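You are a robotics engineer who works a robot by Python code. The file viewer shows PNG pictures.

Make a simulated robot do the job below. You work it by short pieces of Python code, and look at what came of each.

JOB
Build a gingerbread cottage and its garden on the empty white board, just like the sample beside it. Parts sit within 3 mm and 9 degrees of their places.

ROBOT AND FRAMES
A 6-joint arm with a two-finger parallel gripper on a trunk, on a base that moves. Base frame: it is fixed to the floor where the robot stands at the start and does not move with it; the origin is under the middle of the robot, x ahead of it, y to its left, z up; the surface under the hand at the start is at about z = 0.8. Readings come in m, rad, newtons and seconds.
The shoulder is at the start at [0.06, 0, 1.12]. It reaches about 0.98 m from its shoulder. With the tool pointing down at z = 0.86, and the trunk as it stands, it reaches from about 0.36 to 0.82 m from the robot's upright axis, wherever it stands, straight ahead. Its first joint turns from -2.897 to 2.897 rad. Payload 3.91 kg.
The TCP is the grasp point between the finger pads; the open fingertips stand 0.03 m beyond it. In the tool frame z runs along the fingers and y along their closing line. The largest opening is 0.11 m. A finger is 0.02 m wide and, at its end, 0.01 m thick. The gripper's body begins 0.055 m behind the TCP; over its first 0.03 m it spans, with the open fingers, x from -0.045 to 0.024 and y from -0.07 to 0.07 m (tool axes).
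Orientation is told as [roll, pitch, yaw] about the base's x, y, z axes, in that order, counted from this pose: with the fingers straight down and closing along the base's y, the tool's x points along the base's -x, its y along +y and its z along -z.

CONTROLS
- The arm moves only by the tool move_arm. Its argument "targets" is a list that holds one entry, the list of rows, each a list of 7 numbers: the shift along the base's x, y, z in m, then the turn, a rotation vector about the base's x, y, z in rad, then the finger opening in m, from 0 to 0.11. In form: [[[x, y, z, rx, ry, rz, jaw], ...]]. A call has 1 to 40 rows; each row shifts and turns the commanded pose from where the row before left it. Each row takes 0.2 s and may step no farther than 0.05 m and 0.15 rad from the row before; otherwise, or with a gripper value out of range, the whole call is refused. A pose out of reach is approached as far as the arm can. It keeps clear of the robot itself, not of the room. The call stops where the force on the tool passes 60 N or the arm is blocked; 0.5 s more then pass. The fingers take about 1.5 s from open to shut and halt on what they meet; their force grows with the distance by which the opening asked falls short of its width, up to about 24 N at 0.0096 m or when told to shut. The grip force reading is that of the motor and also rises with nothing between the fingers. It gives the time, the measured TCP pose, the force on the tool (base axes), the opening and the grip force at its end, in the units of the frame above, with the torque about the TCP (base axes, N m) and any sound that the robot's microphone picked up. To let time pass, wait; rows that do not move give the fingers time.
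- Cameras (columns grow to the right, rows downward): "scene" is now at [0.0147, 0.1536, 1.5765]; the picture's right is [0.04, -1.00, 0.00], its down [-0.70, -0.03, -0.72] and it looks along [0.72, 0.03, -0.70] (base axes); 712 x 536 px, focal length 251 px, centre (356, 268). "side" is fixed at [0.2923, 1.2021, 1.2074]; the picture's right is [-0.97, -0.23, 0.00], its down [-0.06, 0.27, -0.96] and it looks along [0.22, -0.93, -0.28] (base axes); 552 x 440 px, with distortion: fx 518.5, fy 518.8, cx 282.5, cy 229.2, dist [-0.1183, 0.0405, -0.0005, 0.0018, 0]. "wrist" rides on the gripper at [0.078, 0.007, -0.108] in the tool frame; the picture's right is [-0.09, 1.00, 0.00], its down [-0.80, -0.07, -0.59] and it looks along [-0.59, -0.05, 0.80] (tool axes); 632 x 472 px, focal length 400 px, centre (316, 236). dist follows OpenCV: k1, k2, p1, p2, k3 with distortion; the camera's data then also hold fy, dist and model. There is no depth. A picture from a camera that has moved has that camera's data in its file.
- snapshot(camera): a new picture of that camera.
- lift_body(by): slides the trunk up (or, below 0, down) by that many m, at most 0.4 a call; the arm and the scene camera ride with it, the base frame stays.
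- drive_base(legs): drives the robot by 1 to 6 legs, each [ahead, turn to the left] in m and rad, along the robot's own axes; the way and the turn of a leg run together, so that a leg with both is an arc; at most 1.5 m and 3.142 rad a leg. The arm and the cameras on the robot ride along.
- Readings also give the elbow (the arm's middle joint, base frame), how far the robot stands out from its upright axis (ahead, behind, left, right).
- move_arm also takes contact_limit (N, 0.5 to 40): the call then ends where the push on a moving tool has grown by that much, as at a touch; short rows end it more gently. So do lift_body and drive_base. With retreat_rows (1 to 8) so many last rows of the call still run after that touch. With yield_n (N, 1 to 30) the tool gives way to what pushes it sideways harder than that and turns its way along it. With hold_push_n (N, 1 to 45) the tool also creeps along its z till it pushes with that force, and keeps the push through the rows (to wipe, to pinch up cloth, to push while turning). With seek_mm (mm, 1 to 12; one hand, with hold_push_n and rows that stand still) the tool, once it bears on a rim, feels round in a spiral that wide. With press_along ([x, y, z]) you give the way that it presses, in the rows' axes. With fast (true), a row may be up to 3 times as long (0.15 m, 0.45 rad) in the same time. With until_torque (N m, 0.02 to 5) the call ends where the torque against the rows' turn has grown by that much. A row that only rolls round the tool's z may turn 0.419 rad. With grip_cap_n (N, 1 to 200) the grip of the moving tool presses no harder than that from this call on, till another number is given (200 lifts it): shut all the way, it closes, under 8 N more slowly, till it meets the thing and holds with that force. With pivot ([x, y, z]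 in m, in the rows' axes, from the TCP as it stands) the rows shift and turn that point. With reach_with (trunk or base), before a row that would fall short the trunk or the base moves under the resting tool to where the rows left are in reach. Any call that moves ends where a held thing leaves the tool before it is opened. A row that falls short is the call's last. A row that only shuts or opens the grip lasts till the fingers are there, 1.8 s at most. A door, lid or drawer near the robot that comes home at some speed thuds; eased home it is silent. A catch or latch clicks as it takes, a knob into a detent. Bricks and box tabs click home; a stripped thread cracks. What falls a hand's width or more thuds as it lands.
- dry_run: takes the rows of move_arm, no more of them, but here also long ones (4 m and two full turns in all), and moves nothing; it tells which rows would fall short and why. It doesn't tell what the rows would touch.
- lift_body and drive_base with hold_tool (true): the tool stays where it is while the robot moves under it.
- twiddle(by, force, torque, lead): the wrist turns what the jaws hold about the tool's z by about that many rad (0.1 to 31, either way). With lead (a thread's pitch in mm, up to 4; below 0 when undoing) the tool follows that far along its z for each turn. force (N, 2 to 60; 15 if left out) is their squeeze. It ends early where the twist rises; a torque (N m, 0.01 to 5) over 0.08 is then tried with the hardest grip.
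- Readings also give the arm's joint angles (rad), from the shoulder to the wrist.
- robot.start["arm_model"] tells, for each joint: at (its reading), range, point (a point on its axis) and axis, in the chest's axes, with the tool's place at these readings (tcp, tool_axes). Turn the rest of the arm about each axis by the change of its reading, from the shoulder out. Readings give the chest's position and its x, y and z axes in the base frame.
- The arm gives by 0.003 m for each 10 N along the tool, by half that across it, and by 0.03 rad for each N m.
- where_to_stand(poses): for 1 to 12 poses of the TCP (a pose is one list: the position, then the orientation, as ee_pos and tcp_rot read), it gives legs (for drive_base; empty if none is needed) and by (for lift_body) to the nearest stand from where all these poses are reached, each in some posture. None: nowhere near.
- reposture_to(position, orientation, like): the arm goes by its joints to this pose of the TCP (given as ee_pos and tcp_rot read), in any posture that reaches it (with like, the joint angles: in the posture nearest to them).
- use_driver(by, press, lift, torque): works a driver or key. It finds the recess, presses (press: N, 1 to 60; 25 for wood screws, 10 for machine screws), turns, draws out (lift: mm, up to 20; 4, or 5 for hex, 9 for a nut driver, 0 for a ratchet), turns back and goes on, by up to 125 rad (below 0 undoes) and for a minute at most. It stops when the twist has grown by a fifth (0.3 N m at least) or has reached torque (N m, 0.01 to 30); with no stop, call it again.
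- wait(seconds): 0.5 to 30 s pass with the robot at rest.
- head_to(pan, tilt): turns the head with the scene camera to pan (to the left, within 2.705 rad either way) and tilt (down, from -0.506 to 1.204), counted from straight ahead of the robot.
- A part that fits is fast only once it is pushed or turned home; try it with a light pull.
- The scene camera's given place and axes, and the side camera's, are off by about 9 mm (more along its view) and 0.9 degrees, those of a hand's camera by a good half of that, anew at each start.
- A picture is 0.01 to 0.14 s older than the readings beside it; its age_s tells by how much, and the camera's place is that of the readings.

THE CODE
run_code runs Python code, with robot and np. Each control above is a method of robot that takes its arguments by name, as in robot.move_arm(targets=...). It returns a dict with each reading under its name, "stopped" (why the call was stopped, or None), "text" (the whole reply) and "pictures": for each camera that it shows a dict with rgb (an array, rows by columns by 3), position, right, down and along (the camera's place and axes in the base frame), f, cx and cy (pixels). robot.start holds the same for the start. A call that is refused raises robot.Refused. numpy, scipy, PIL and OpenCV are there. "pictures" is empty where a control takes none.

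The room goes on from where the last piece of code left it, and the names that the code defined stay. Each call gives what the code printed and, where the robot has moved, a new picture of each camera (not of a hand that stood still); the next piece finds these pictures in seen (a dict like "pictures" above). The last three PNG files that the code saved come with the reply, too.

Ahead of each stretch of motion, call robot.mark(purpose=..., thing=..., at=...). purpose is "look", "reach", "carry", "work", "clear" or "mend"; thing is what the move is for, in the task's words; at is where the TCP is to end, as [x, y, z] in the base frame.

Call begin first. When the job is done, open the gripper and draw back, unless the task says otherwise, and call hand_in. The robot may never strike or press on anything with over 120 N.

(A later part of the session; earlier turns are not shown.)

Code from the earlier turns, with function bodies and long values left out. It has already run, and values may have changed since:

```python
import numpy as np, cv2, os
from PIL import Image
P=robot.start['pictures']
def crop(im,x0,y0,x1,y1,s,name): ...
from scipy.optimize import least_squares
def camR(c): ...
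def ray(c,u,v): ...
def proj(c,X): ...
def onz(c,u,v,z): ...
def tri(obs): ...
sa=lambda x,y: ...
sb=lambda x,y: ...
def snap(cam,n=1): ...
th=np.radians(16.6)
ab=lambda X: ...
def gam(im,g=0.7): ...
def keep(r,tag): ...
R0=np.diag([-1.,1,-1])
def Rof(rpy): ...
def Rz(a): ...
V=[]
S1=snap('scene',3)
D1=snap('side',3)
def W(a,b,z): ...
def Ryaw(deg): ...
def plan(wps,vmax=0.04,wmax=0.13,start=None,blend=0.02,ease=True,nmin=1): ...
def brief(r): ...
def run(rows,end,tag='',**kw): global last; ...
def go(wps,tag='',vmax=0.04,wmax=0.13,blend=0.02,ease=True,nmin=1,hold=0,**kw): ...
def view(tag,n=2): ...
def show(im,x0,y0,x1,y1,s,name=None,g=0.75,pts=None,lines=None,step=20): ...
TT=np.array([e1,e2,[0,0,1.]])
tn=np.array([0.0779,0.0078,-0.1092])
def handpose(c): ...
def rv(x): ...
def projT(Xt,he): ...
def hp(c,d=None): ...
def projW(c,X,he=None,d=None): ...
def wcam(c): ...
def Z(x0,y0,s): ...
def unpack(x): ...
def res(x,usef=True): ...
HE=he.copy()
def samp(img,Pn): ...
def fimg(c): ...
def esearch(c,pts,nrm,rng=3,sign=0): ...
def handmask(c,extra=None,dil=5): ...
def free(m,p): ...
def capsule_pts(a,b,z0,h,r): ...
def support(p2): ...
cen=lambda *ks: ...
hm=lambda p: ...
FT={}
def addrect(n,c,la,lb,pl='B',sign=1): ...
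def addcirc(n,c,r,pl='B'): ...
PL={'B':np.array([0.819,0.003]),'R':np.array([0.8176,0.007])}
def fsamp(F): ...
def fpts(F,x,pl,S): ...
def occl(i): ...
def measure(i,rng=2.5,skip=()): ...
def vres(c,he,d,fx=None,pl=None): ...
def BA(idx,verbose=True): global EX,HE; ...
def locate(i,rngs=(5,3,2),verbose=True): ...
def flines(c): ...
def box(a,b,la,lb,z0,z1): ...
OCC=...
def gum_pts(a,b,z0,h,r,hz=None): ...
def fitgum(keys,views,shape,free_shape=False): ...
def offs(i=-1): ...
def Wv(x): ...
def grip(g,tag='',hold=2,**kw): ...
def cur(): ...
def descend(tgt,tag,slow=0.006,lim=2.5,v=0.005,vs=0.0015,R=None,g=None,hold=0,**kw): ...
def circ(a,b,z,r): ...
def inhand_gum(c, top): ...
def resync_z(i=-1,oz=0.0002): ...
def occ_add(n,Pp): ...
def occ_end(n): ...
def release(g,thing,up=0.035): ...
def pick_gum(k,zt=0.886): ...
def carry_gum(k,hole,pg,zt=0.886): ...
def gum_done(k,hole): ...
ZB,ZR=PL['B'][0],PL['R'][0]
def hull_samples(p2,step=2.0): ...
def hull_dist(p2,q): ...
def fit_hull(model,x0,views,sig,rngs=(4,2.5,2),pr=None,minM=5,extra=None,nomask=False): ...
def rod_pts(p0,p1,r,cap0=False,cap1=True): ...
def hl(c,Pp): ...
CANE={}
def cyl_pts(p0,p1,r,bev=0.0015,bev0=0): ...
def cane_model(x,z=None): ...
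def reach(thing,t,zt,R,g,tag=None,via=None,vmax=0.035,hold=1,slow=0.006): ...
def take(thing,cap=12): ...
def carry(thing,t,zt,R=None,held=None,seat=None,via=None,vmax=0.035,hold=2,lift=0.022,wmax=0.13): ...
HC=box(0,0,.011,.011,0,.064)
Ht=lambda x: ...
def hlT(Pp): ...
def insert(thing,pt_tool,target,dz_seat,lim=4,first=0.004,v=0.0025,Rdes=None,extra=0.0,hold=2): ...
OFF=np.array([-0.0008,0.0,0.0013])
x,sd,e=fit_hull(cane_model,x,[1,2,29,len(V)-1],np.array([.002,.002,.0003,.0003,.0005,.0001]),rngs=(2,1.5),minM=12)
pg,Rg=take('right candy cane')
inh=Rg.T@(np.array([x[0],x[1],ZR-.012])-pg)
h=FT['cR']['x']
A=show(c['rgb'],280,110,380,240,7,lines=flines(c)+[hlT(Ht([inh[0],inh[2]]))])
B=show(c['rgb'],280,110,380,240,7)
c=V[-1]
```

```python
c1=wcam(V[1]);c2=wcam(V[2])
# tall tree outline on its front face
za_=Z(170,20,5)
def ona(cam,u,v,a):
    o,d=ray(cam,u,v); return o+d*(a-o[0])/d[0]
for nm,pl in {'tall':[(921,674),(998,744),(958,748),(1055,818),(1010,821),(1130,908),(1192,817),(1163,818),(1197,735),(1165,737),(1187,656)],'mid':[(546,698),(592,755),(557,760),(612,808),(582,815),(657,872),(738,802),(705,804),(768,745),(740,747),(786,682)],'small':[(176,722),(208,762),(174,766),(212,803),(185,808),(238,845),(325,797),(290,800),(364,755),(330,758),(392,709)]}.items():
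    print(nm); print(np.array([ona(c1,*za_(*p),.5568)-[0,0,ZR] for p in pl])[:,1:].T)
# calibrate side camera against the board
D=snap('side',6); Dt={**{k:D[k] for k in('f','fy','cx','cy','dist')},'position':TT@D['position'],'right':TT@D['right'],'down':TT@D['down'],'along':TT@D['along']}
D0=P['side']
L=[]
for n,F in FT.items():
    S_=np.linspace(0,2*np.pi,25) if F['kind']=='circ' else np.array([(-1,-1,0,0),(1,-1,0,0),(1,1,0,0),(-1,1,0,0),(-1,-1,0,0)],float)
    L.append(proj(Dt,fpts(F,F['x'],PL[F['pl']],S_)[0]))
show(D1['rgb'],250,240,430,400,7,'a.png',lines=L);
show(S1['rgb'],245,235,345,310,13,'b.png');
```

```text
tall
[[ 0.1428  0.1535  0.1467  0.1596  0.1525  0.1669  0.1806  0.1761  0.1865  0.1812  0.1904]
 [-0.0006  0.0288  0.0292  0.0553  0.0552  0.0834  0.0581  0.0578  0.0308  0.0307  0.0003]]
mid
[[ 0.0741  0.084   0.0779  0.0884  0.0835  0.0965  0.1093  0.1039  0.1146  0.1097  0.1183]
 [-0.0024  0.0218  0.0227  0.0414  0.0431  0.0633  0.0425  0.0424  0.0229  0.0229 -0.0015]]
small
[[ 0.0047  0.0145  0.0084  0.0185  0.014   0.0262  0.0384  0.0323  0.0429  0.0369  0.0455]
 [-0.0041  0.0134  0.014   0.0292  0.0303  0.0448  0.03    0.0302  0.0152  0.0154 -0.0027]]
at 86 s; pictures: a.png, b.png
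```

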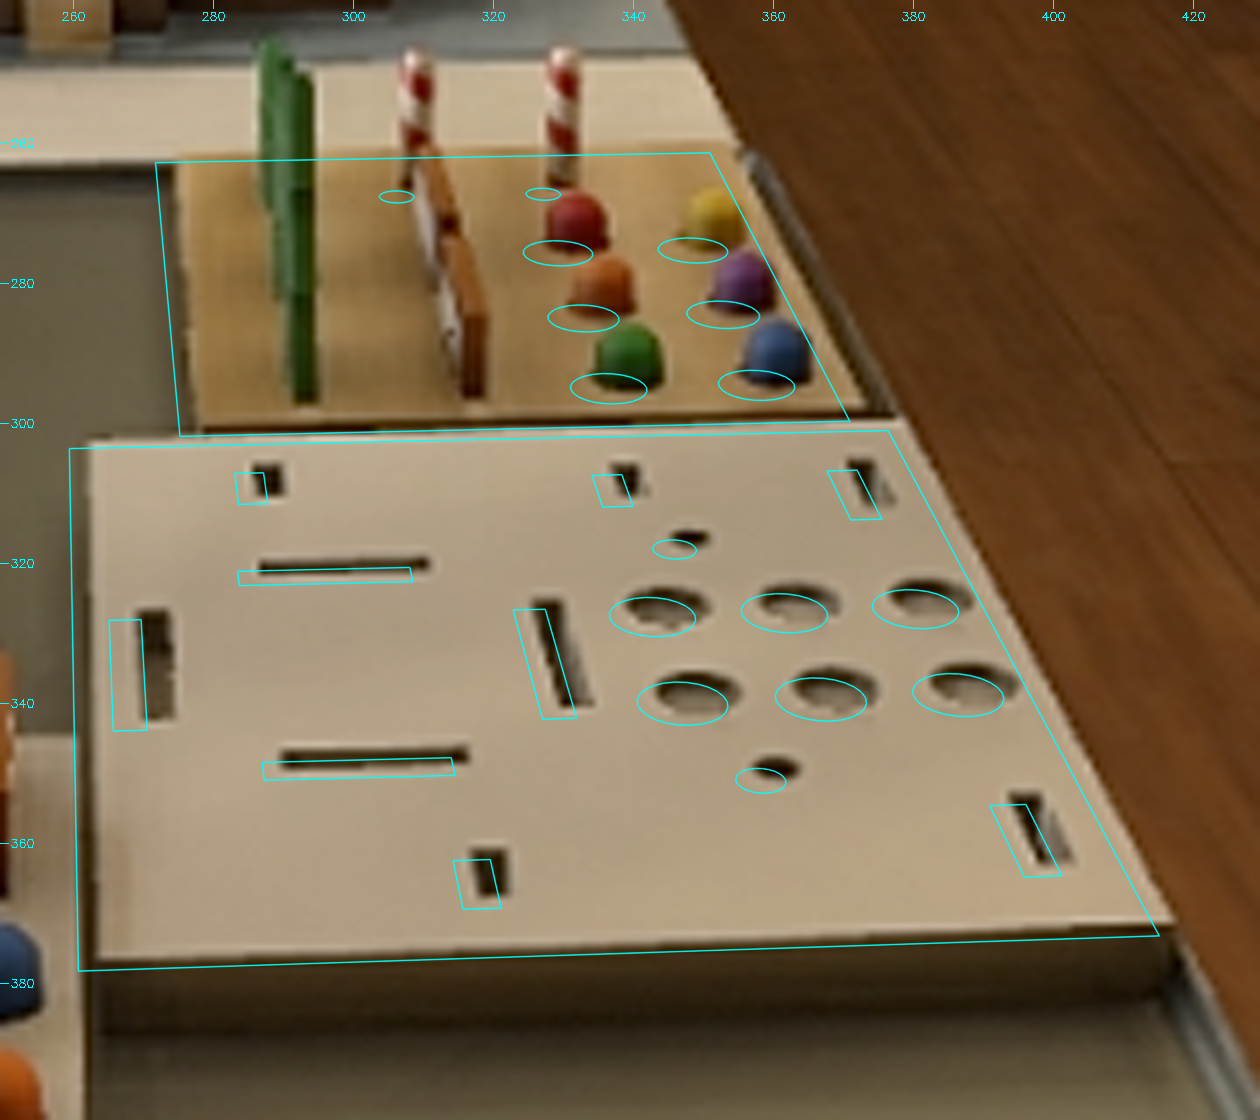

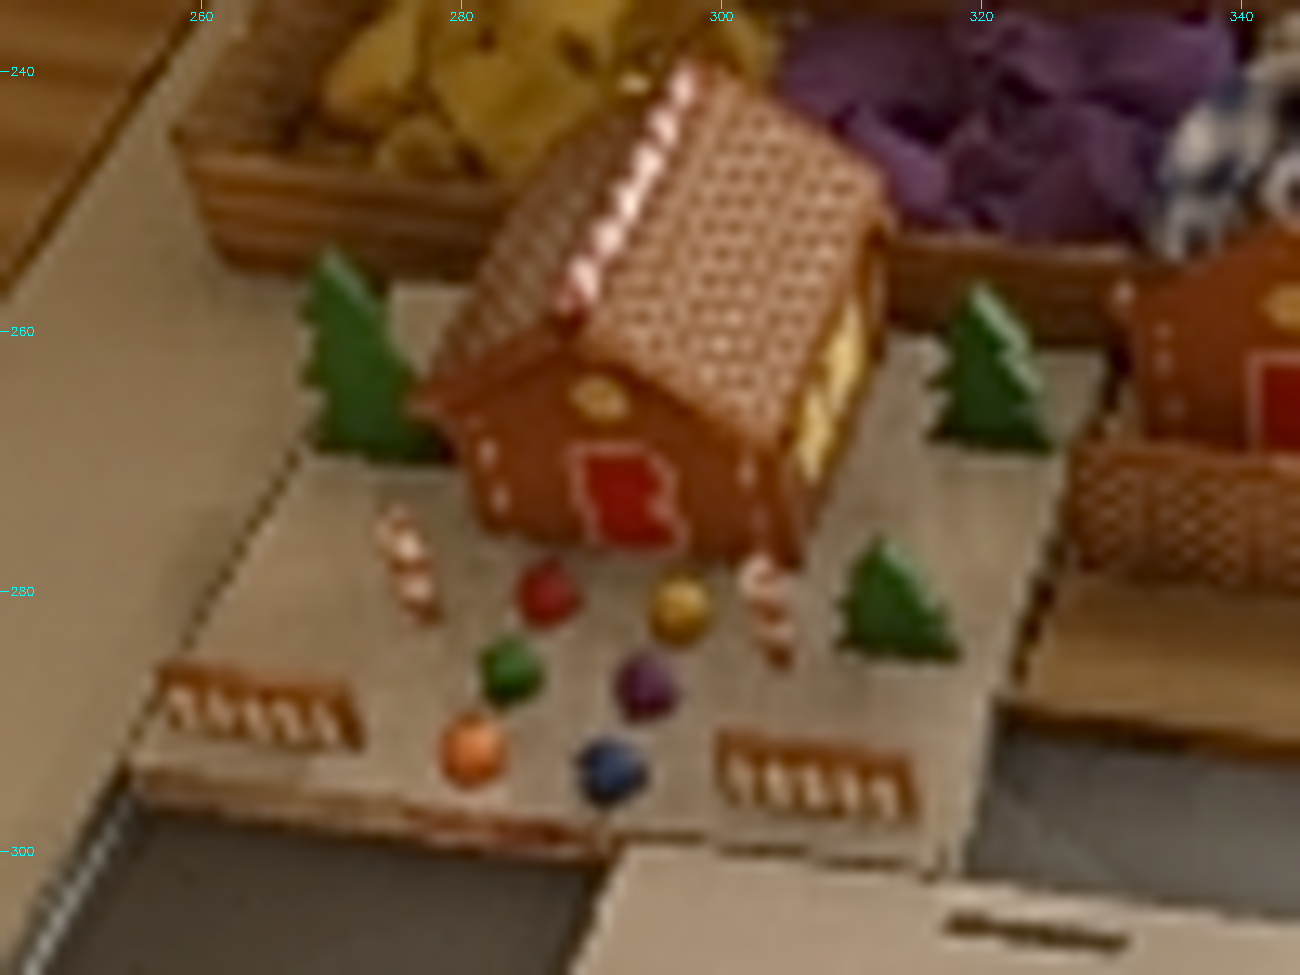

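```python
FT['bg']['x'][:2]=[.6036,.3352]
def inpoly(poly,q):
    x,y=q[...,0],q[...,1]; ins=np.zeros(x.shape,bool)
    for (x0,y0),(x1,y1) in zip(poly,np.roll(poly,-1,0)):
        if y0!=y1: ins^=((y0>y)!=(y1>y))&(x<(x1-x0)*(y-y0)/(y1-y0)+x0)
    return ins
# prism: polygon (u,w) CCW, thickness t along n; frame M=[u,n,w] columns, origin o
def pframe(yaw=0,lean=0,roll=0):
    return Rz(yaw)@rv([0,lean,0])@rv([roll,0,0])@np.array([[0,1,0],[1,0,0],[0,0,1.]])
def prism_edges(pr):
    poly,t,o,M=pr; E=[]; n=len(poly)
    V3=lambda i,s:o+M@np.array([poly[i%n][0],s*t/2,poly[i%n][1]])
    for i in range(n):
        for s in(-1,1): E.append((V3(i,s),V3(i+1,s)))
        E.append((V3(i,-1),V3(i,1)))
    return np.array(E)
def visible(Pp,cam,prs,floor=None):
    d=cam-Pp; d/=np.linalg.norm(d,axis=1)[:,None]; s=np.r_[np.arange(.0006,.01,.0006),np.arange(.01,.12,.0015)]
    Q=Pp[:,None]+s[None,:,None]*d[:,None]; vis=np.ones(len(Pp),bool)
    for poly,t,o,M in prs:
        q=(Q-o)@M; near=np.abs(q[...,1])<t/2
        if near.any(): vis&=~(near&inpoly(np.array(poly),q[...,[0,2]])).any(1)
    if floor is not None: vis&=Pp[:,2]>floor
    return vis
def camof(c,tool=False):
    if tool: return tn+HE[3:]
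    return wcam(c)['position'] if 'hp' in c or 'cp' in c else c['position']
def prj(c,X,tool=False): return projT(X,HE) if tool else (projW(c,X) if 'cp' in c else proj(c,X))
def edge_samples(c,pr,others=(),floor=None,tool=False,step=3.0,mask=True):
    E=prism_edges(pr); a=prj(c,E[:,0],tool); b=prj(c,E[:,1],tool); L=np.linalg.norm(b-a,axis=1); J=[];T=[]
    for j in range(len(E)):
        if 5<L[j]<2000:
            n=max(1,int((L[j]-4)/step)); ts=np.linspace(2/L[j],1-2/L[j],n+2)[1:-1] if n<3 else np.linspace(2.5/L[j],1-2.5/L[j],n)
            J+=[j]*len(ts);T+=list(ts)
    J=np.array(J,int);T=np.array(T)[:,None]; Pp=E[J,0]*(1-T)+E[J,1]*T
    ok=visible(Pp,camof(c,tool),[pr]+list(others),floor); p=prj(c,Pp,tool)
    if mask and 'gap' in c: ok&=free(handmask(c,[projT(c['held'],HE)] if c.get('held') is not None and not tool else None,dil=2),p)
    else: ok&=(p[:,0]>3)&(p[:,1]>3)&(p[:,0]<c['rgb'].shape[1]-4)&(p[:,1]<c['rgb'].shape[0]-4)
    d=(b-a)[J]/L[J][:,None]; return J[ok],T[ok],p[ok],np.c_[d[:,1],-d[:,0]][ok]
def fit_prism(model,x0,views,sig,rngs=(3,2,1.5),others=(),floor=None,tool=False,minM=3,verbose=True):
    x0=np.array(x0,float); x=x0.copy(); sig=np.array(sig,float)
    for rg in rngs:
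        ob=[]
        for c in views:
            c=V[c] if isinstance(c,(int,np.integer)) else c
            J,T,p,n=edge_samples(c,model(x),others,floor,tool)
            if len(p)<3: continue
            q,M,off=esearch(c,p,n,rg); g=(M>minM)&(np.abs(off)<rg); 
            if g.sum(): ob.append((c,J[g],T[g],q[g],n[g]))
        def f(y):
            E=prism_edges(model(y)); R=[((prj(c,E[J,0]*(1-T)+E[J,1]*T,tool)-q)*n).sum(1)/0.35 for c,J,T,q,n in ob]
            R=np.concatenate(R); return np.r_[np.sign(R)*np.sqrt(np.log1p(R*R)),(y-x0)/sig]
        so=least_squares(f,x,x_scale=sig,max_nfev=25); x=so.x
    sd=np.sqrt(np.diag(np.linalg.inv(so.jac.T@so.jac)))
    if verbose: print(' x',x,'\n sd',sd,'n',len(so.fun),'med',np.round(np.median(np.sqrt(np.expm1(so.fun[:-len(x)]**2)))*.35,2))
    return x
def ppts(c,pr,others=(),floor=None,tool=False,step=2.0): return edge_samples(c,pr,others,floor,tool,step)[2]
def treepoly(w,H,s):
    R_=[(w/2,0),(s[0]*w/2,s[4]*H),(s[1]*w/2,s[4]*H),(s[2]*w/2,s[5]*H),(s[3]*w/2,s[5]*H)]
    return np.array(R_+[(0,H)]+[(-u,v) for u,v in R_[::-1]])
def tree_model(x): return treepoly(x[4],x[5],x[7:13]),x[6],np.array([x[0],x[1],ZR]),pframe(x[2],x[3])
def fence_model(x): return np.array([(-x[4]/2,0),(x[4]/2,0),(x[4]/2,x[5]),(-x[4]/2,x[5])]),x[6],np.array([x[0],x[1],ZR]),pframe(x[2],x[3])
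PT={}
for i in(34,36,37): locate(i,verbose=False)
for k,a_,b_,w,H in(('tall',.560,.1665,.048,.083),('mid',.5595,.0963,.044,.065),('small',.559,.0258,.04,.047)):
    print(k); PT[k]=fit_prism(tree_model,[a_,b_,-.007,0,w,H,.006,.57,.83,.35,.585,.36,.68],[0,1,2,36,34],[.002,.002,.02,.03,.002,.003,.0005,.03,.03,.03,.03,.02,.02],floor=ZR-.0005)
for k,b_ in(('f1',.1647),('f2',.0945)):
    print(k); PT[k]=fit_prism(fence_model,[.5145,b_,-.007,0,.051,.026,.006],[1,2,29,34,36,37],[.002,.003,.02,.03,.003,.003,.0005],floor=ZR-.0005,rngs=(5,3,2,1.5))
c=V[1]; show(c['rgb'],190,85,430,220,5,'a.png',pts=np.vstack([ppts(c,(tree_model if len(x)>8 else fence_model)(x),floor=ZR-.0005) for x in PT.values()]));
```

```text
tall
 x [ 0.5594  0.1662 -0.0069 -0.0022  0.0485  0.0867  0.0064  0.493   0.8373  0.2801  0.5874  0.3628  0.6768] 
 sd [0.0001 0.     0.0023 0.0011 0.0002 0.0003 0.     0.0073 0.0058 0.0075 0.0063 0.0027 0.0031] n 322 med 0.21
mid
 x [ 0.5587  0.0961 -0.0125  0.0009  0.0442  0.0669  0.0064  0.4965  0.8389  0.3084  0.5946  0.3608  0.6771] 
 sd [0.0001 0.     0.0025 0.002  0.0002 0.0004 0.0001 0.0069 0.0057 0.0104 0.0058 0.0024 0.0052] n 278 med 0.31
small
 x [0.5578 0.026  0.0017 0.0093 0.0405 0.0485 0.0065 0.5293 0.8514 0.3149 0.5924 0.3708 0.6771] 
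 sd [0.0001 0.0001 0.0046 0.0033 0.0004 0.0005 0.0001 0.0124 0.0106 0.0127 0.0115 0.0041 0.0091] n 159 med 0.24
f1
 x [ 0.5155  0.1643 -0.005  -0.0465  0.0507  0.025   0.0062] 
 sd [0.     0.     0.0011 0.0032 0.0001 0.0001 0.    ] n 402 med 0.25
f2
 x [ 0.5144  0.0943 -0.0038 -0.0269  0.0509  0.0254  0.0064] 
 sd [0.     0.0001 0.0011 0.0027 0.0001 0.0001 0.    ] n 313 med 0.27
at 86 s; pictures: a.png
```

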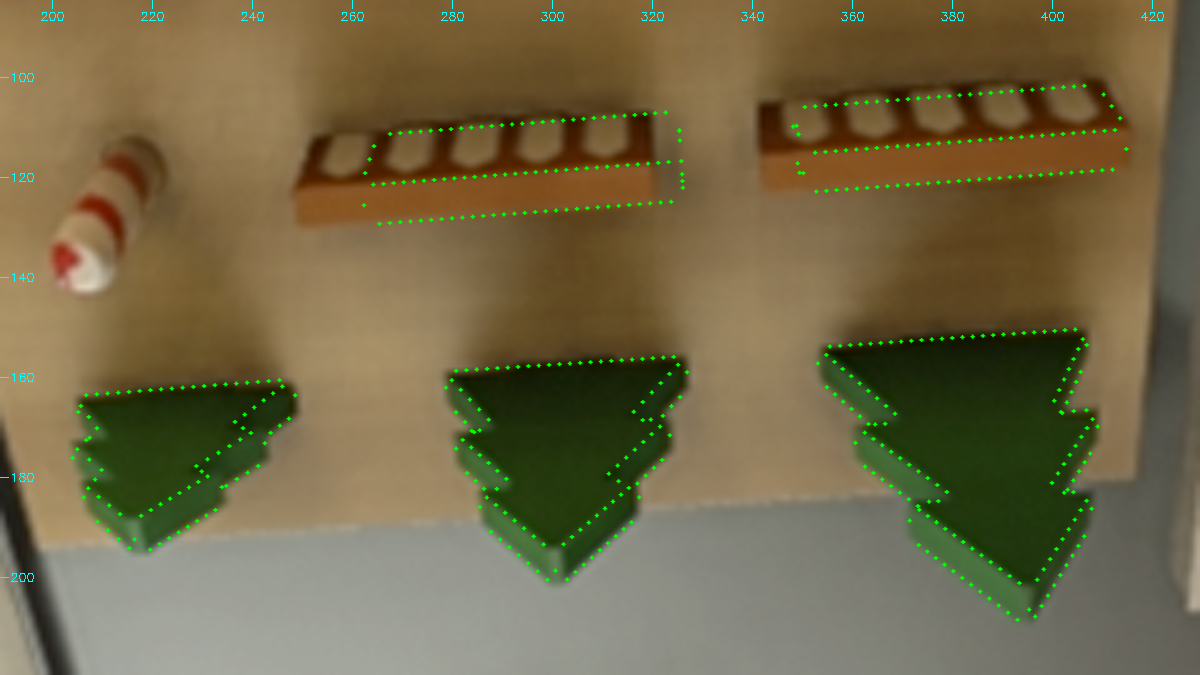

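```python
for k,b_ in(('f1',.1615),('f2',.0885)):
    print(k); PT[k]=fit_prism(fence_model,[.5145,b_,-.007,0,.058,.026,.006],[1,2,29,34,36,37],[.002,.003,.02,.01,.003,.003,.0003],floor=ZR-.0005,rngs=(3,2,1.5))
for o in OCC:
    if o[0]=='fence1': o[1]=box(.5145,.1612,.008,.06,ZR,ZR+.027)
    if o[0]=='fence2': o[1]=box(.5145,.0885,.008,.06,ZR,ZR+.027)
release(0.022,'right candy cane'); FT['cR']['until']=len(V)-3; occ_add('cR',cyl_pts([*h[:2],ZB],[*h[:2],ZB+.044],.006))
PHI=-0.007
def Ry(deg): return Rz(th+PHI+np.radians(deg))@R0
def hover(thing,t,zt,R,g,via=None,zup=None,vmax=0.04,wmax=0.14,final=None,hold=1):
    p=cur(); t=np.array([t[0],t[1],zt])-OFF
    robot.mark(purpose='reach',thing=thing,at=list(Wv([t[0],t[1],final or zt])))
    wps=[(Wv([p[0],p[1],zup]),None,None)] if zup else []
    r=go(wps+(via or [])+[(Wv(t),R,g)],'hover '+thing,vmax=vmax,wmax=wmax,blend=.012,hold=hold)
    c=view('hover '+thing); return locate(len(V)-1)
x=PT['tall']
pp,RR=hover('tall tree',x[:2],0.948,Ry(90),0.024,zup=0.915,via=[(Wv([.495,.245,.95]),Ry(35),None)],final=ZR+.055)
c=V[-1]; show(c['rgb'],0,0,632,310,2,'a.png',lines=flines(c),pts=ppts(c,tree_model(x),floor=ZR));
```

```text
f1
 x [ 0.5144  0.1612 -0.0063 -0.0107  0.0575  0.0253  0.0063] 
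 sd [0.     0.     0.0009 0.0022 0.0001 0.0001 0.    ] n 528 med 0.25
f2
 x [ 0.5144  0.0876 -0.006  -0.0279  0.0601  0.0254  0.0064] 
 sd [0.     0.0001 0.001  0.0027 0.0001 0.0001 0.    ] n 337 med 0.29
t 86.8 abz [0.4712 0.2805 0.8707] err mm [-2.2  0.6  2. ] roterr [ 0.     0.003 -0.004] F [0.5, -0.2, 0.5] [0.31, -0.03, -0.03] T [0.0, -0.01, 0.0] gap 0.022 0.1 trunk 0.065   
t 90.3 abz [0.5579 0.166  0.9472] err mm [-2.3 -0.2  0.5] roterr [-0.001  0.003  0.004] F [0.7, 0.5, -0.5]  T [0.01, -0.03, -0.02] gap 0.024 0.1 trunk 0.065   
view 38 d [ 0.8 -0.8  1.1  0.8 -0.6 -0.2] n 151 med 0.17 tcp [0.5595 0.1661 0.9471] vs cmd mm [-0.7 -0.1  0.4] rot vs cmd [0.4 3.7 5. ]
at 90 s; pictures: scene, wrist, side, a.png
```

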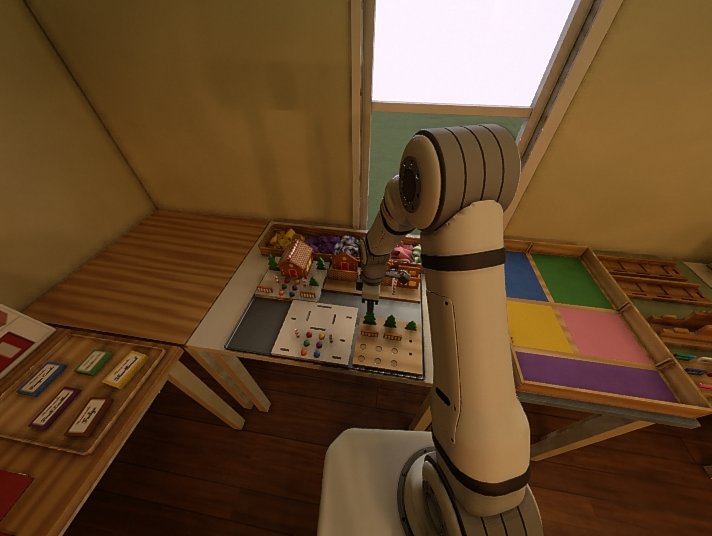

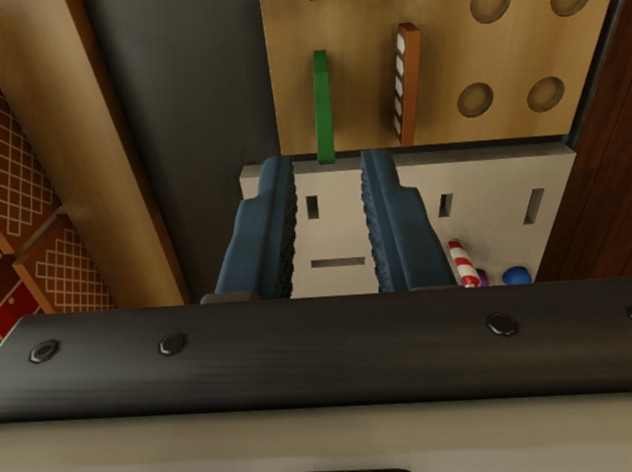

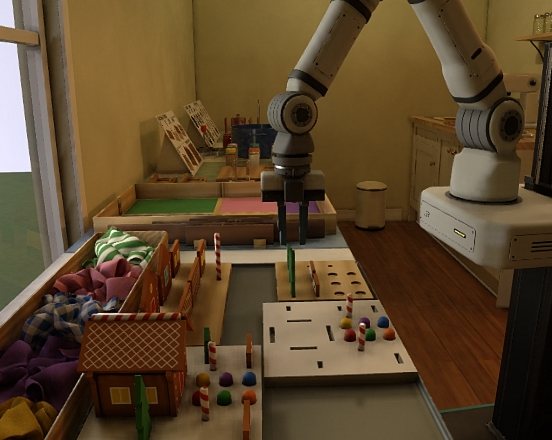

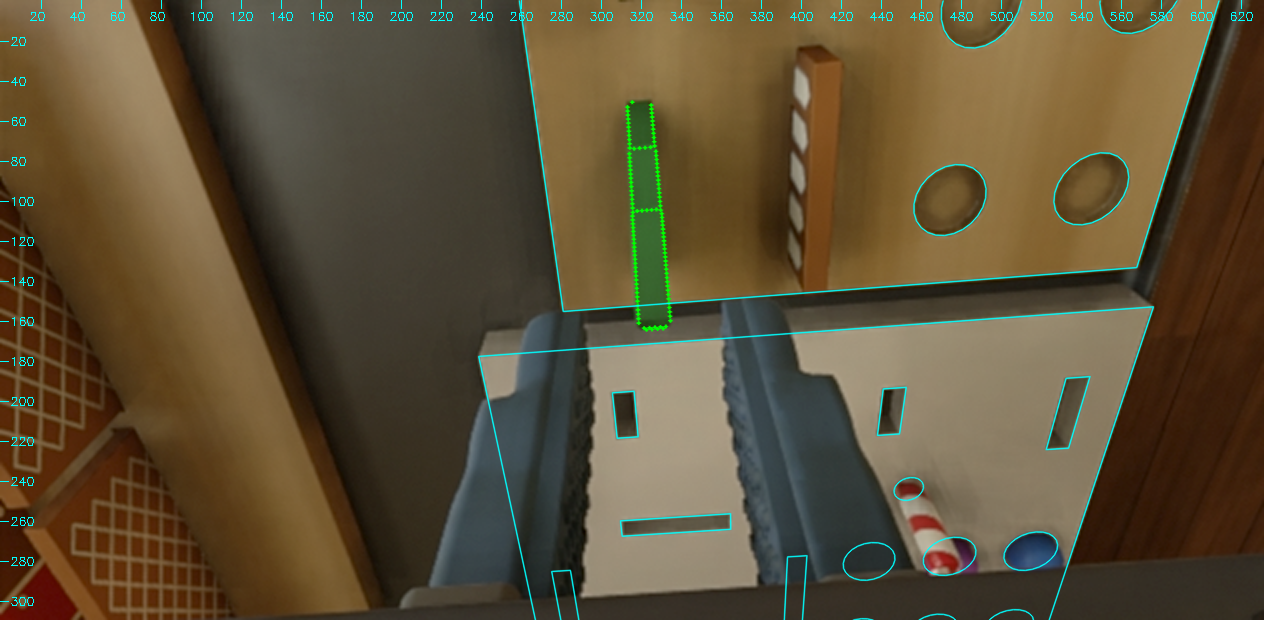

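```python
idx=[0,1,2,3,6,11,15,19,21,25,27,29,31,34,36,38]
for i in idx: measure(i,2.5)
BA(idx); ZB,ZR=PL['B'][0],PL['R'][0]
for n,F in FT.items(): print(n,F['x'])
TS=np.array([.002,.002,.02,.03,.002,.003,.0005,.03,.03,.03,.03,.02,.02])
PT['tall']=fit_prism(tree_model,PT['tall'],[0,1,2,36,38],TS,floor=ZR-.0005,rngs=(2,1.5))
```

```text
HE [-0.0017 -0.005   0.0019 -0.0061 -0.0066  0.0047] sd [0.0006 0.0006 0.0006 0.0002 0.0001 0.001 ]
EX [0.0192 0.0299 0.002 ] PL {'B': array([ 0.8218, -0.0079]), 'R': array([ 0.8194, -0.0069])} [0.001  0.0008 0.001  0.0008]
0 v0 [ 0.5  0.2  0.4 -0.2  0.1  0.3] 46 0.15
1 v1 [ 0.   0.3  0.2 -0.3  0.2  0.2] 170 0.1
2 v2 [-0.4  0.1  0.5  0.4  0.3  0.1] 247 0.1
3 v3 [-0.1  0.1  0.3 -0.1 -0.2 -0.1] 79 0.1
6 v6 [-0.4  0.  -0.4  0.5  0.5  0.1] 144 0.11
11 over purple [-0.2 -0.   0.1  0.2 -0.4 -0. ] 146 0.09
15 over yellow [-0.4  0.2 -0.1 -0.8 -0.7  0.6] 135 0.12
19 over red [ 0.7 -0.  -0.3  0.2 -0.1  0. ] 106 0.07
21 at green [ 0.6 -0.4 -2.   0.2 -0.4  0.4] 118 0.14
25 at orange [ 0.2 -0.  -0.5  0.1  0.6 -0.4] 118 0.13
27 over orange [-0.2  0.1  0.8 -0.1 -0.2 -0.1] 87 0.08
29 at left candy cane [-0.4 -0.1 -0.   0.1 -0.3 -0.8] 78 0.09
31 over left candy cane [-0.1  0.1 -0.3 -0.6  0.3  0.1] 86 0.07
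34 at right candy cane [ 0.1 -0.   0.1 -0.   0.4 -0.2] 44 0.1
36 over right candy cane [ 0.3 -0.2  0.6  0.1  0.2 -0. ] 148 0.14
38 hover tall tree [ 0.2 -0.3  0.4  0.3 -0.3 -0.1] 151 0.08
feR [0.4216 0.2524 0.0077 0.0287]
tFR [0.4814 0.246  0.0076 0.0186]
tBR [0.5714 0.2392 0.0073 0.0183]
fg [0.5111 0.3357 0.0076 0.0526]
lw [0.5573 0.3813 0.0407 0.0077]
feL [0.4228 0.4203 0.0077 0.0287]
tL [0.5377 0.4294 0.0076 0.0186]
bg [0.6036 0.3352 0.0074 0.0527]
rw [0.5567 0.2893 0.0407 0.0076]
cR [0.4717 0.28   0.0052]
cL [0.4725 0.3919 0.0053]
gBR [0.4829 0.3149 0.01  ]
gBL [0.4832 0.3569 0.01  ]
gMR [0.4519 0.3151 0.01  ]
gFR [0.4209 0.3153 0.01  ]
gML [0.4523 0.3571 0.01  ]
gFL [0.4213 0.3574 0.01  ]
board [0.5113 0.3356 0.2124 0.2442]
rack [0.4987 0.0963 0.1763 0.2101]
r_blue [0.4311 0.1768 0.0102]
r_purple [0.4308 0.1267 0.0102]
r_yellow [0.4304 0.0767 0.0102]
r_red [0.4705 0.0765 0.0102]
r_green [0.4711 0.1764 0.0102]
r_orange [0.4708 0.1265 0.0102]
r_c1 [0.4682 0.0265 0.0054]
r_c2 [0.5137 0.0259 0.0053]
 x [ 0.559   0.1662 -0.011  -0.001   0.0483  0.087   0.0066  0.4907  0.8491  0.2749  0.5828  0.3575  0.6743] 
 sd [0.     0.     0.0021 0.0007 0.0002 0.0002 0.     0.0098 0.0057 0.0078 0.0056 0.0025 0.0026] n 357 med 0.22
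at 90 s; pictures: none, as the robot has not moved
```

```python
ROFF=np.array([0.0005,0.003,0.0])
def Ry(deg): return TT.T@rv(-ROFF)@TT@Rz(th+PHI+np.radians(deg))@R0
def RT(deg): return Rz(PHI+np.radians(deg))@R0     # wanted actual rotation, table frame
def down_to(thing,t,R=None,g=None,vmax=0.025,slow=0.005):
    o=offs(); t=np.array(t)-o
    rows,end=plan([(Wv([t[0],t[1],cur()[2]-.012]),R,g),(Wv(t+[0,0,slow]),None,None)],vmax=vmax,blend=.004)
    rows2,end=plan([(Wv(t),None,None)],vmax=.005,ease=False,start=end)
    r=run(rows+rows2,end,'down '+thing); c=view('at '+thing); return locate(len(V)-1)
x=PT['tall']
down_to('tall tree',[x[0],x[1],ZR+.056],Ry(90))
pg,Rg=take('tall tree',cap=14)
def inhand_prism(pr,pg,Rg):
    poly,t,o,M=pr; return poly,t,Rg.T@(o-pg),Rg.T@M
ih=inhand_prism(tree_model(x),pg,Rg); print(ih[2],ih[3])
c=V[-1]; show(c['rgb'],250,80,410,310,4,'a.png',pts=ppts(c,tree_model(x),floor=ZR));
```

```text
t 91.8 abz [0.5578 0.1658 0.8761] err mm [-2.3 -0.2  1.3] roterr [ 0.    -0.002  0.002] F [-0.9, -0.4, 0.5]  T [-0.04, 0.01, 0.0] gap 0.024 0.1 trunk 0.065   
view 39 d [ 0.5  0.   0.6 -0.1  0.4 -0.3] n 78 med 0.1 tcp [0.5589 0.1665 0.8762] vs cmd mm [-1.2  0.4  1.4] rot vs cmd [ 0.5 -2.4  4. ]
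t 93.0 abz [0.5583 0.1659 0.876 ] err mm [-1.8 -0.2  1.2] roterr [ 0.    -0.002  0.002] F [-0.3, -0.2, -0.9] [0.07, -0.18, -0.06] T [-0.01, 0.01, -0.01] gap 0.0068 16.4 trunk 0.065   
view 40 d [ 0.5  0.1  0.6 -0.1  0.4 -0.4] n 79 med 0.11 tcp [0.5593 0.1665 0.8761] vs cmd mm [-0.8  0.5  1.2] rot vs cmd [ 0.3 -1.9  4. ]
[0.0004 0.0006 0.0567] [[-1.      0.008   0.0002]
 [-0.008  -1.     -0.0039]
 [-0.0001  0.0039 -1.    ]]
at 93 s; pictures: scene, wrist, side, a.png
```

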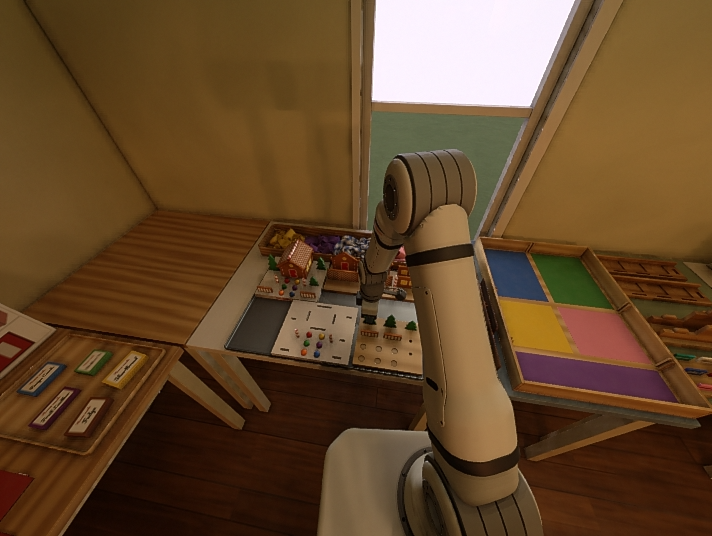

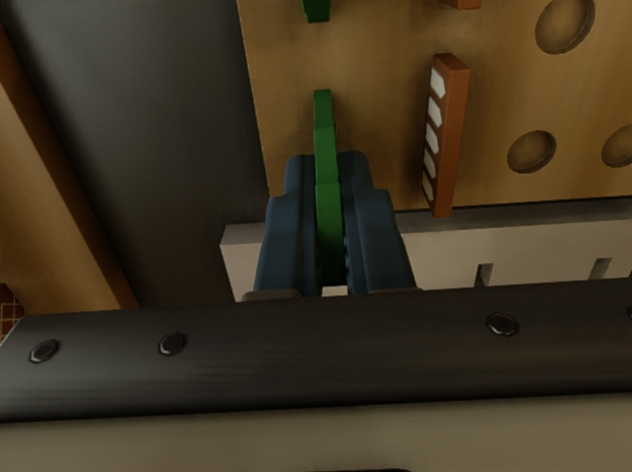

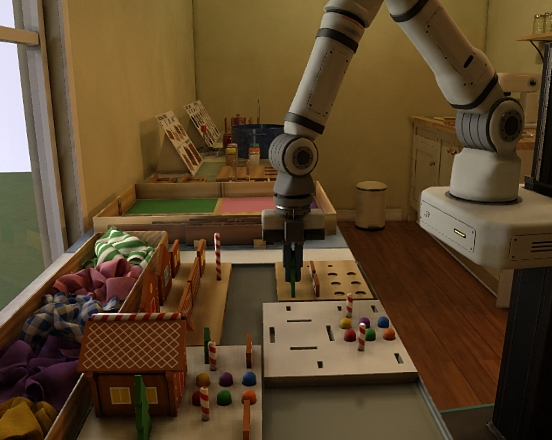

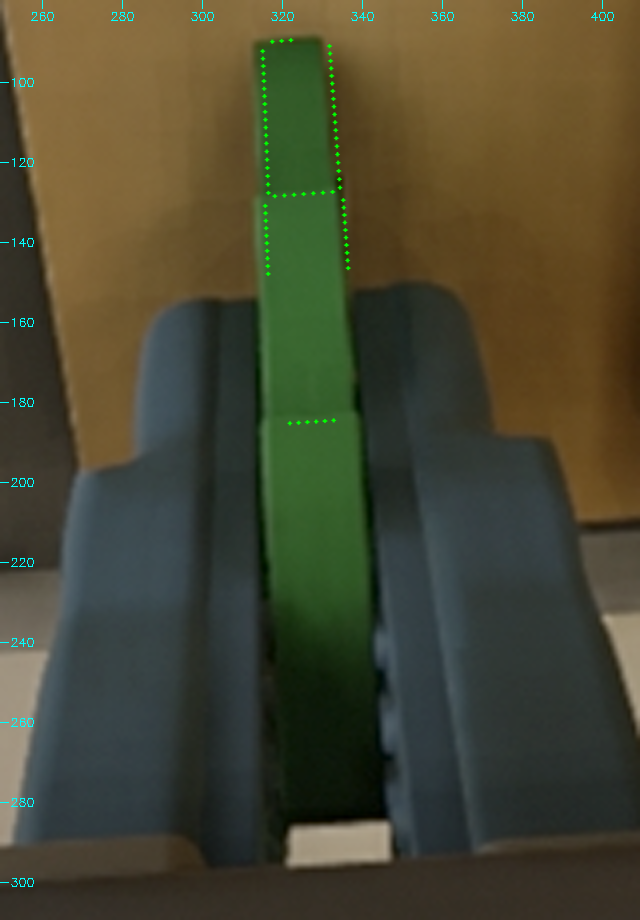

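```python
ROFF=np.array([0.0005,0.0005,0.003])
def held_fit(poly,t,xz,c,verbose=True):
    """in-hand pose: x,y,z,yaw,lean,roll"""
    mod=lambda y:(poly,t,y[:3],Rz(y[3])@rv([y[4],0,0])@rv([0,y[5],0])@np.diag([-1.,-1,-1]))
    return mod,fit_prism(mod,[xz[0],0,xz[1],0,0,xz[2] if len(xz)>2 else 0],[c],[.0003,.0005,.0003,.01,.005,.003],tool=True,rngs=(2,1.5),verbose=verbose)
def prism_pts(pr,tab=0.014):
    poly,t,o,M=pr; E=prism_edges(pr).reshape(-1,3); return np.vstack([E,o+np.array([[u,s*t/2,-tab] for u in(-.012,.012) for s in(-1,1)])@M.T])
OFF=np.array([-0.0008,0.0002,0.0006])
h=FT['tL']['x']; occ_end('tall'); seat=pg[2]+ZB-ZR
pp,RR=carry('tall tree',[h[0],h[1]+ih[2][0],seat+.02],0.915,R=Ry(90),held=prism_pts(ih),seat=seat)
c=V[-1]; mod,y=held_fit(ih[0],ih[1],ih[2][[0,2]],c)
A=show(c['rgb'],280,70,380,220,7,lines=flines(c),pts=ppts(c,mod(y),tool=True));B=show(c['rgb'],280,70,380,220,7);Image.fromarray(np.hstack([A,B])).save('a.png')
D=snap('side',4); show(D['rgb'],280,310,360,385,12,'b.png');
```

```text
t 96.1 abz [0.5362 0.4301 0.8981] err mm [-2.3  0.5  0.2] roterr [0.001 0.001 0.001] F [-0.7, 0.0, 0.3] [0.16, 0.31, -0.43] T [-0.01, 0.04, 0.03] gap 0.0067 16.8 trunk 0.065   
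view 41 d [-0.2  0.1 -0.3 -0.3 -0.4  0.5] n 60 med 0.17 tcp [0.5368 0.4301 0.8985] vs cmd mm [-1.7  0.5  0.6] rot vs cmd [1.7 1.3 0.9]
 x [ 0.0006  0.0001  0.0568 -0.0011  0.0004 -0.0033] 
 sd [0.0001 0.0002 0.0002 0.0081 0.0023 0.0017] n 58 med 0.31
at 96 s; pictures: scene, wrist, side, a.png, b.png
```

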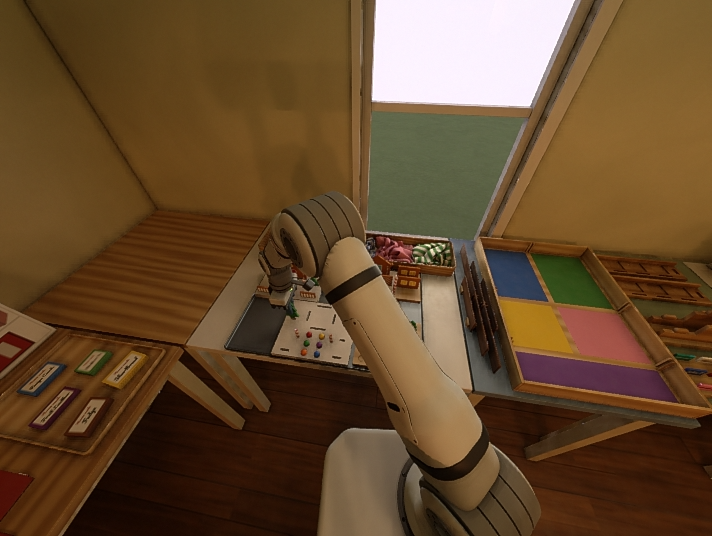

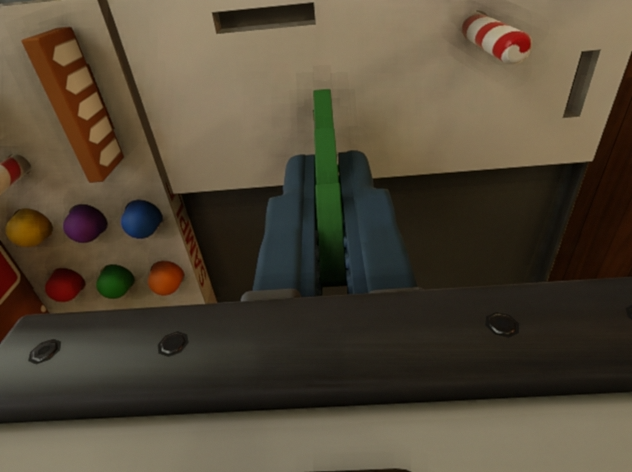

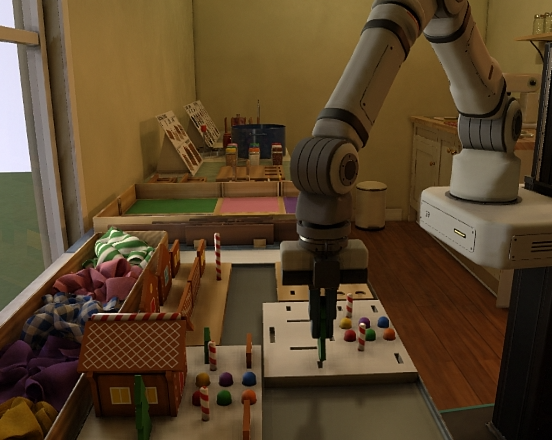

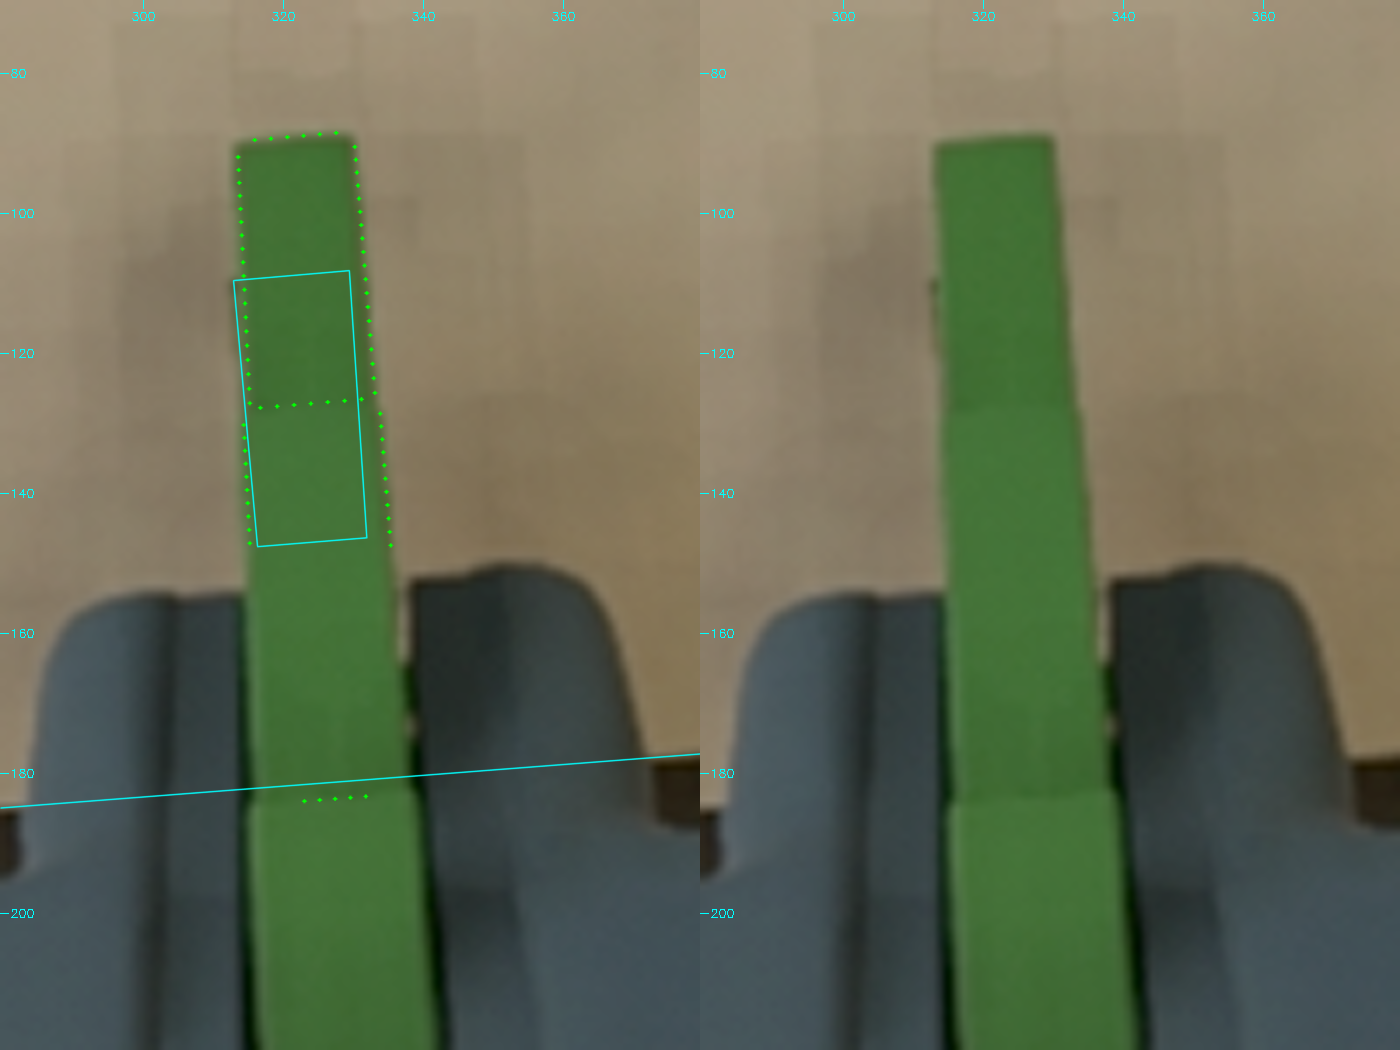

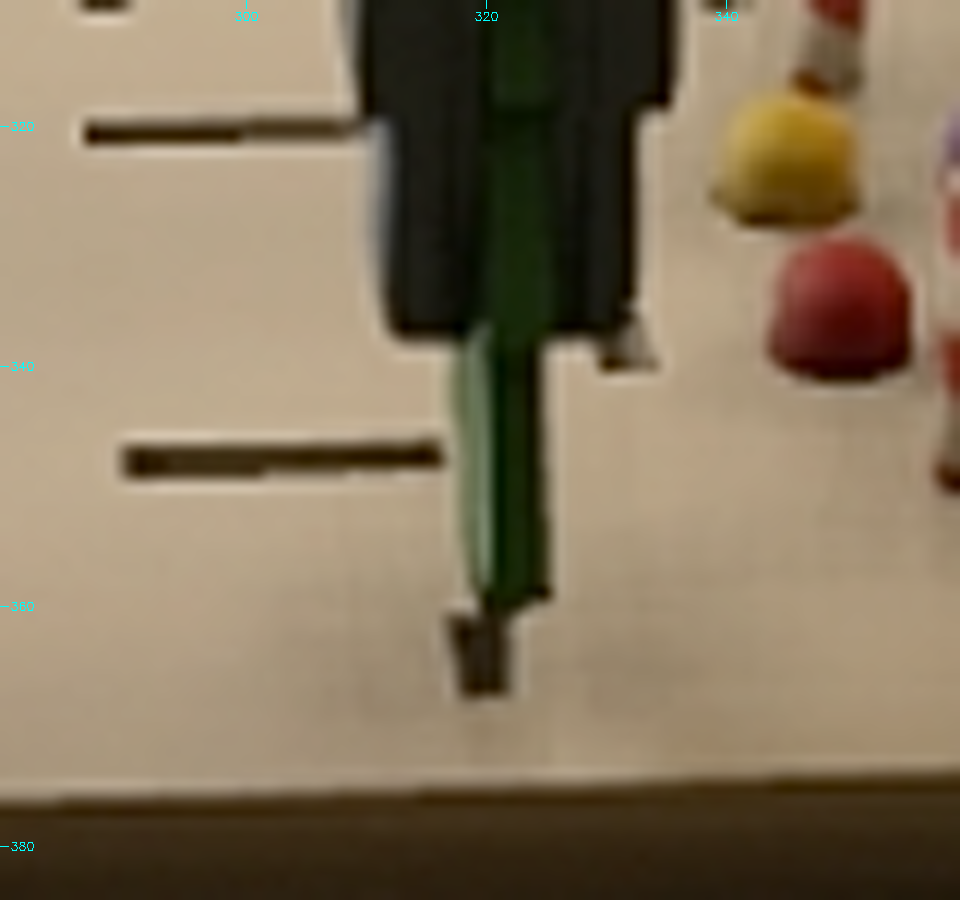

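```python
def tabpt(mod,y,depth=0.008):
    poly,t,o,M=mod(y); return o+M@np.array([0,0,-depth])
r=insert('tall tree',tabpt(mod,y),h,seat,first=0.004,lim=7,v=.002,extra=0.001)
```

```text
corr mm [  1.0585  -0.2393 -20.999 ]
t 98.9 abz [0.5372 0.4292 0.878 ] err mm [-2.4 -0.1  1.1] roterr [0.003 0.001 0.001] F [0.2, 0.8, 0.2] [0.08, -0.27, -0.32] T [-0.01, 0.02, -0.03] gap 0.0067 16.3 trunk 0.065   
view 42 d [-0.1  0.2 -0.3 -1.   0.   0.7] n 58 med 0.14 tcp [0.5376 0.4299 0.8779] vs cmd mm [-2.   0.5  1. ] rot vs cmd [2.3 2.1 1.5]
height over seat mm -0.6 xy off mm [-0.3681  0.0483]
at 99 s; pictures: scene, wrist, side
```

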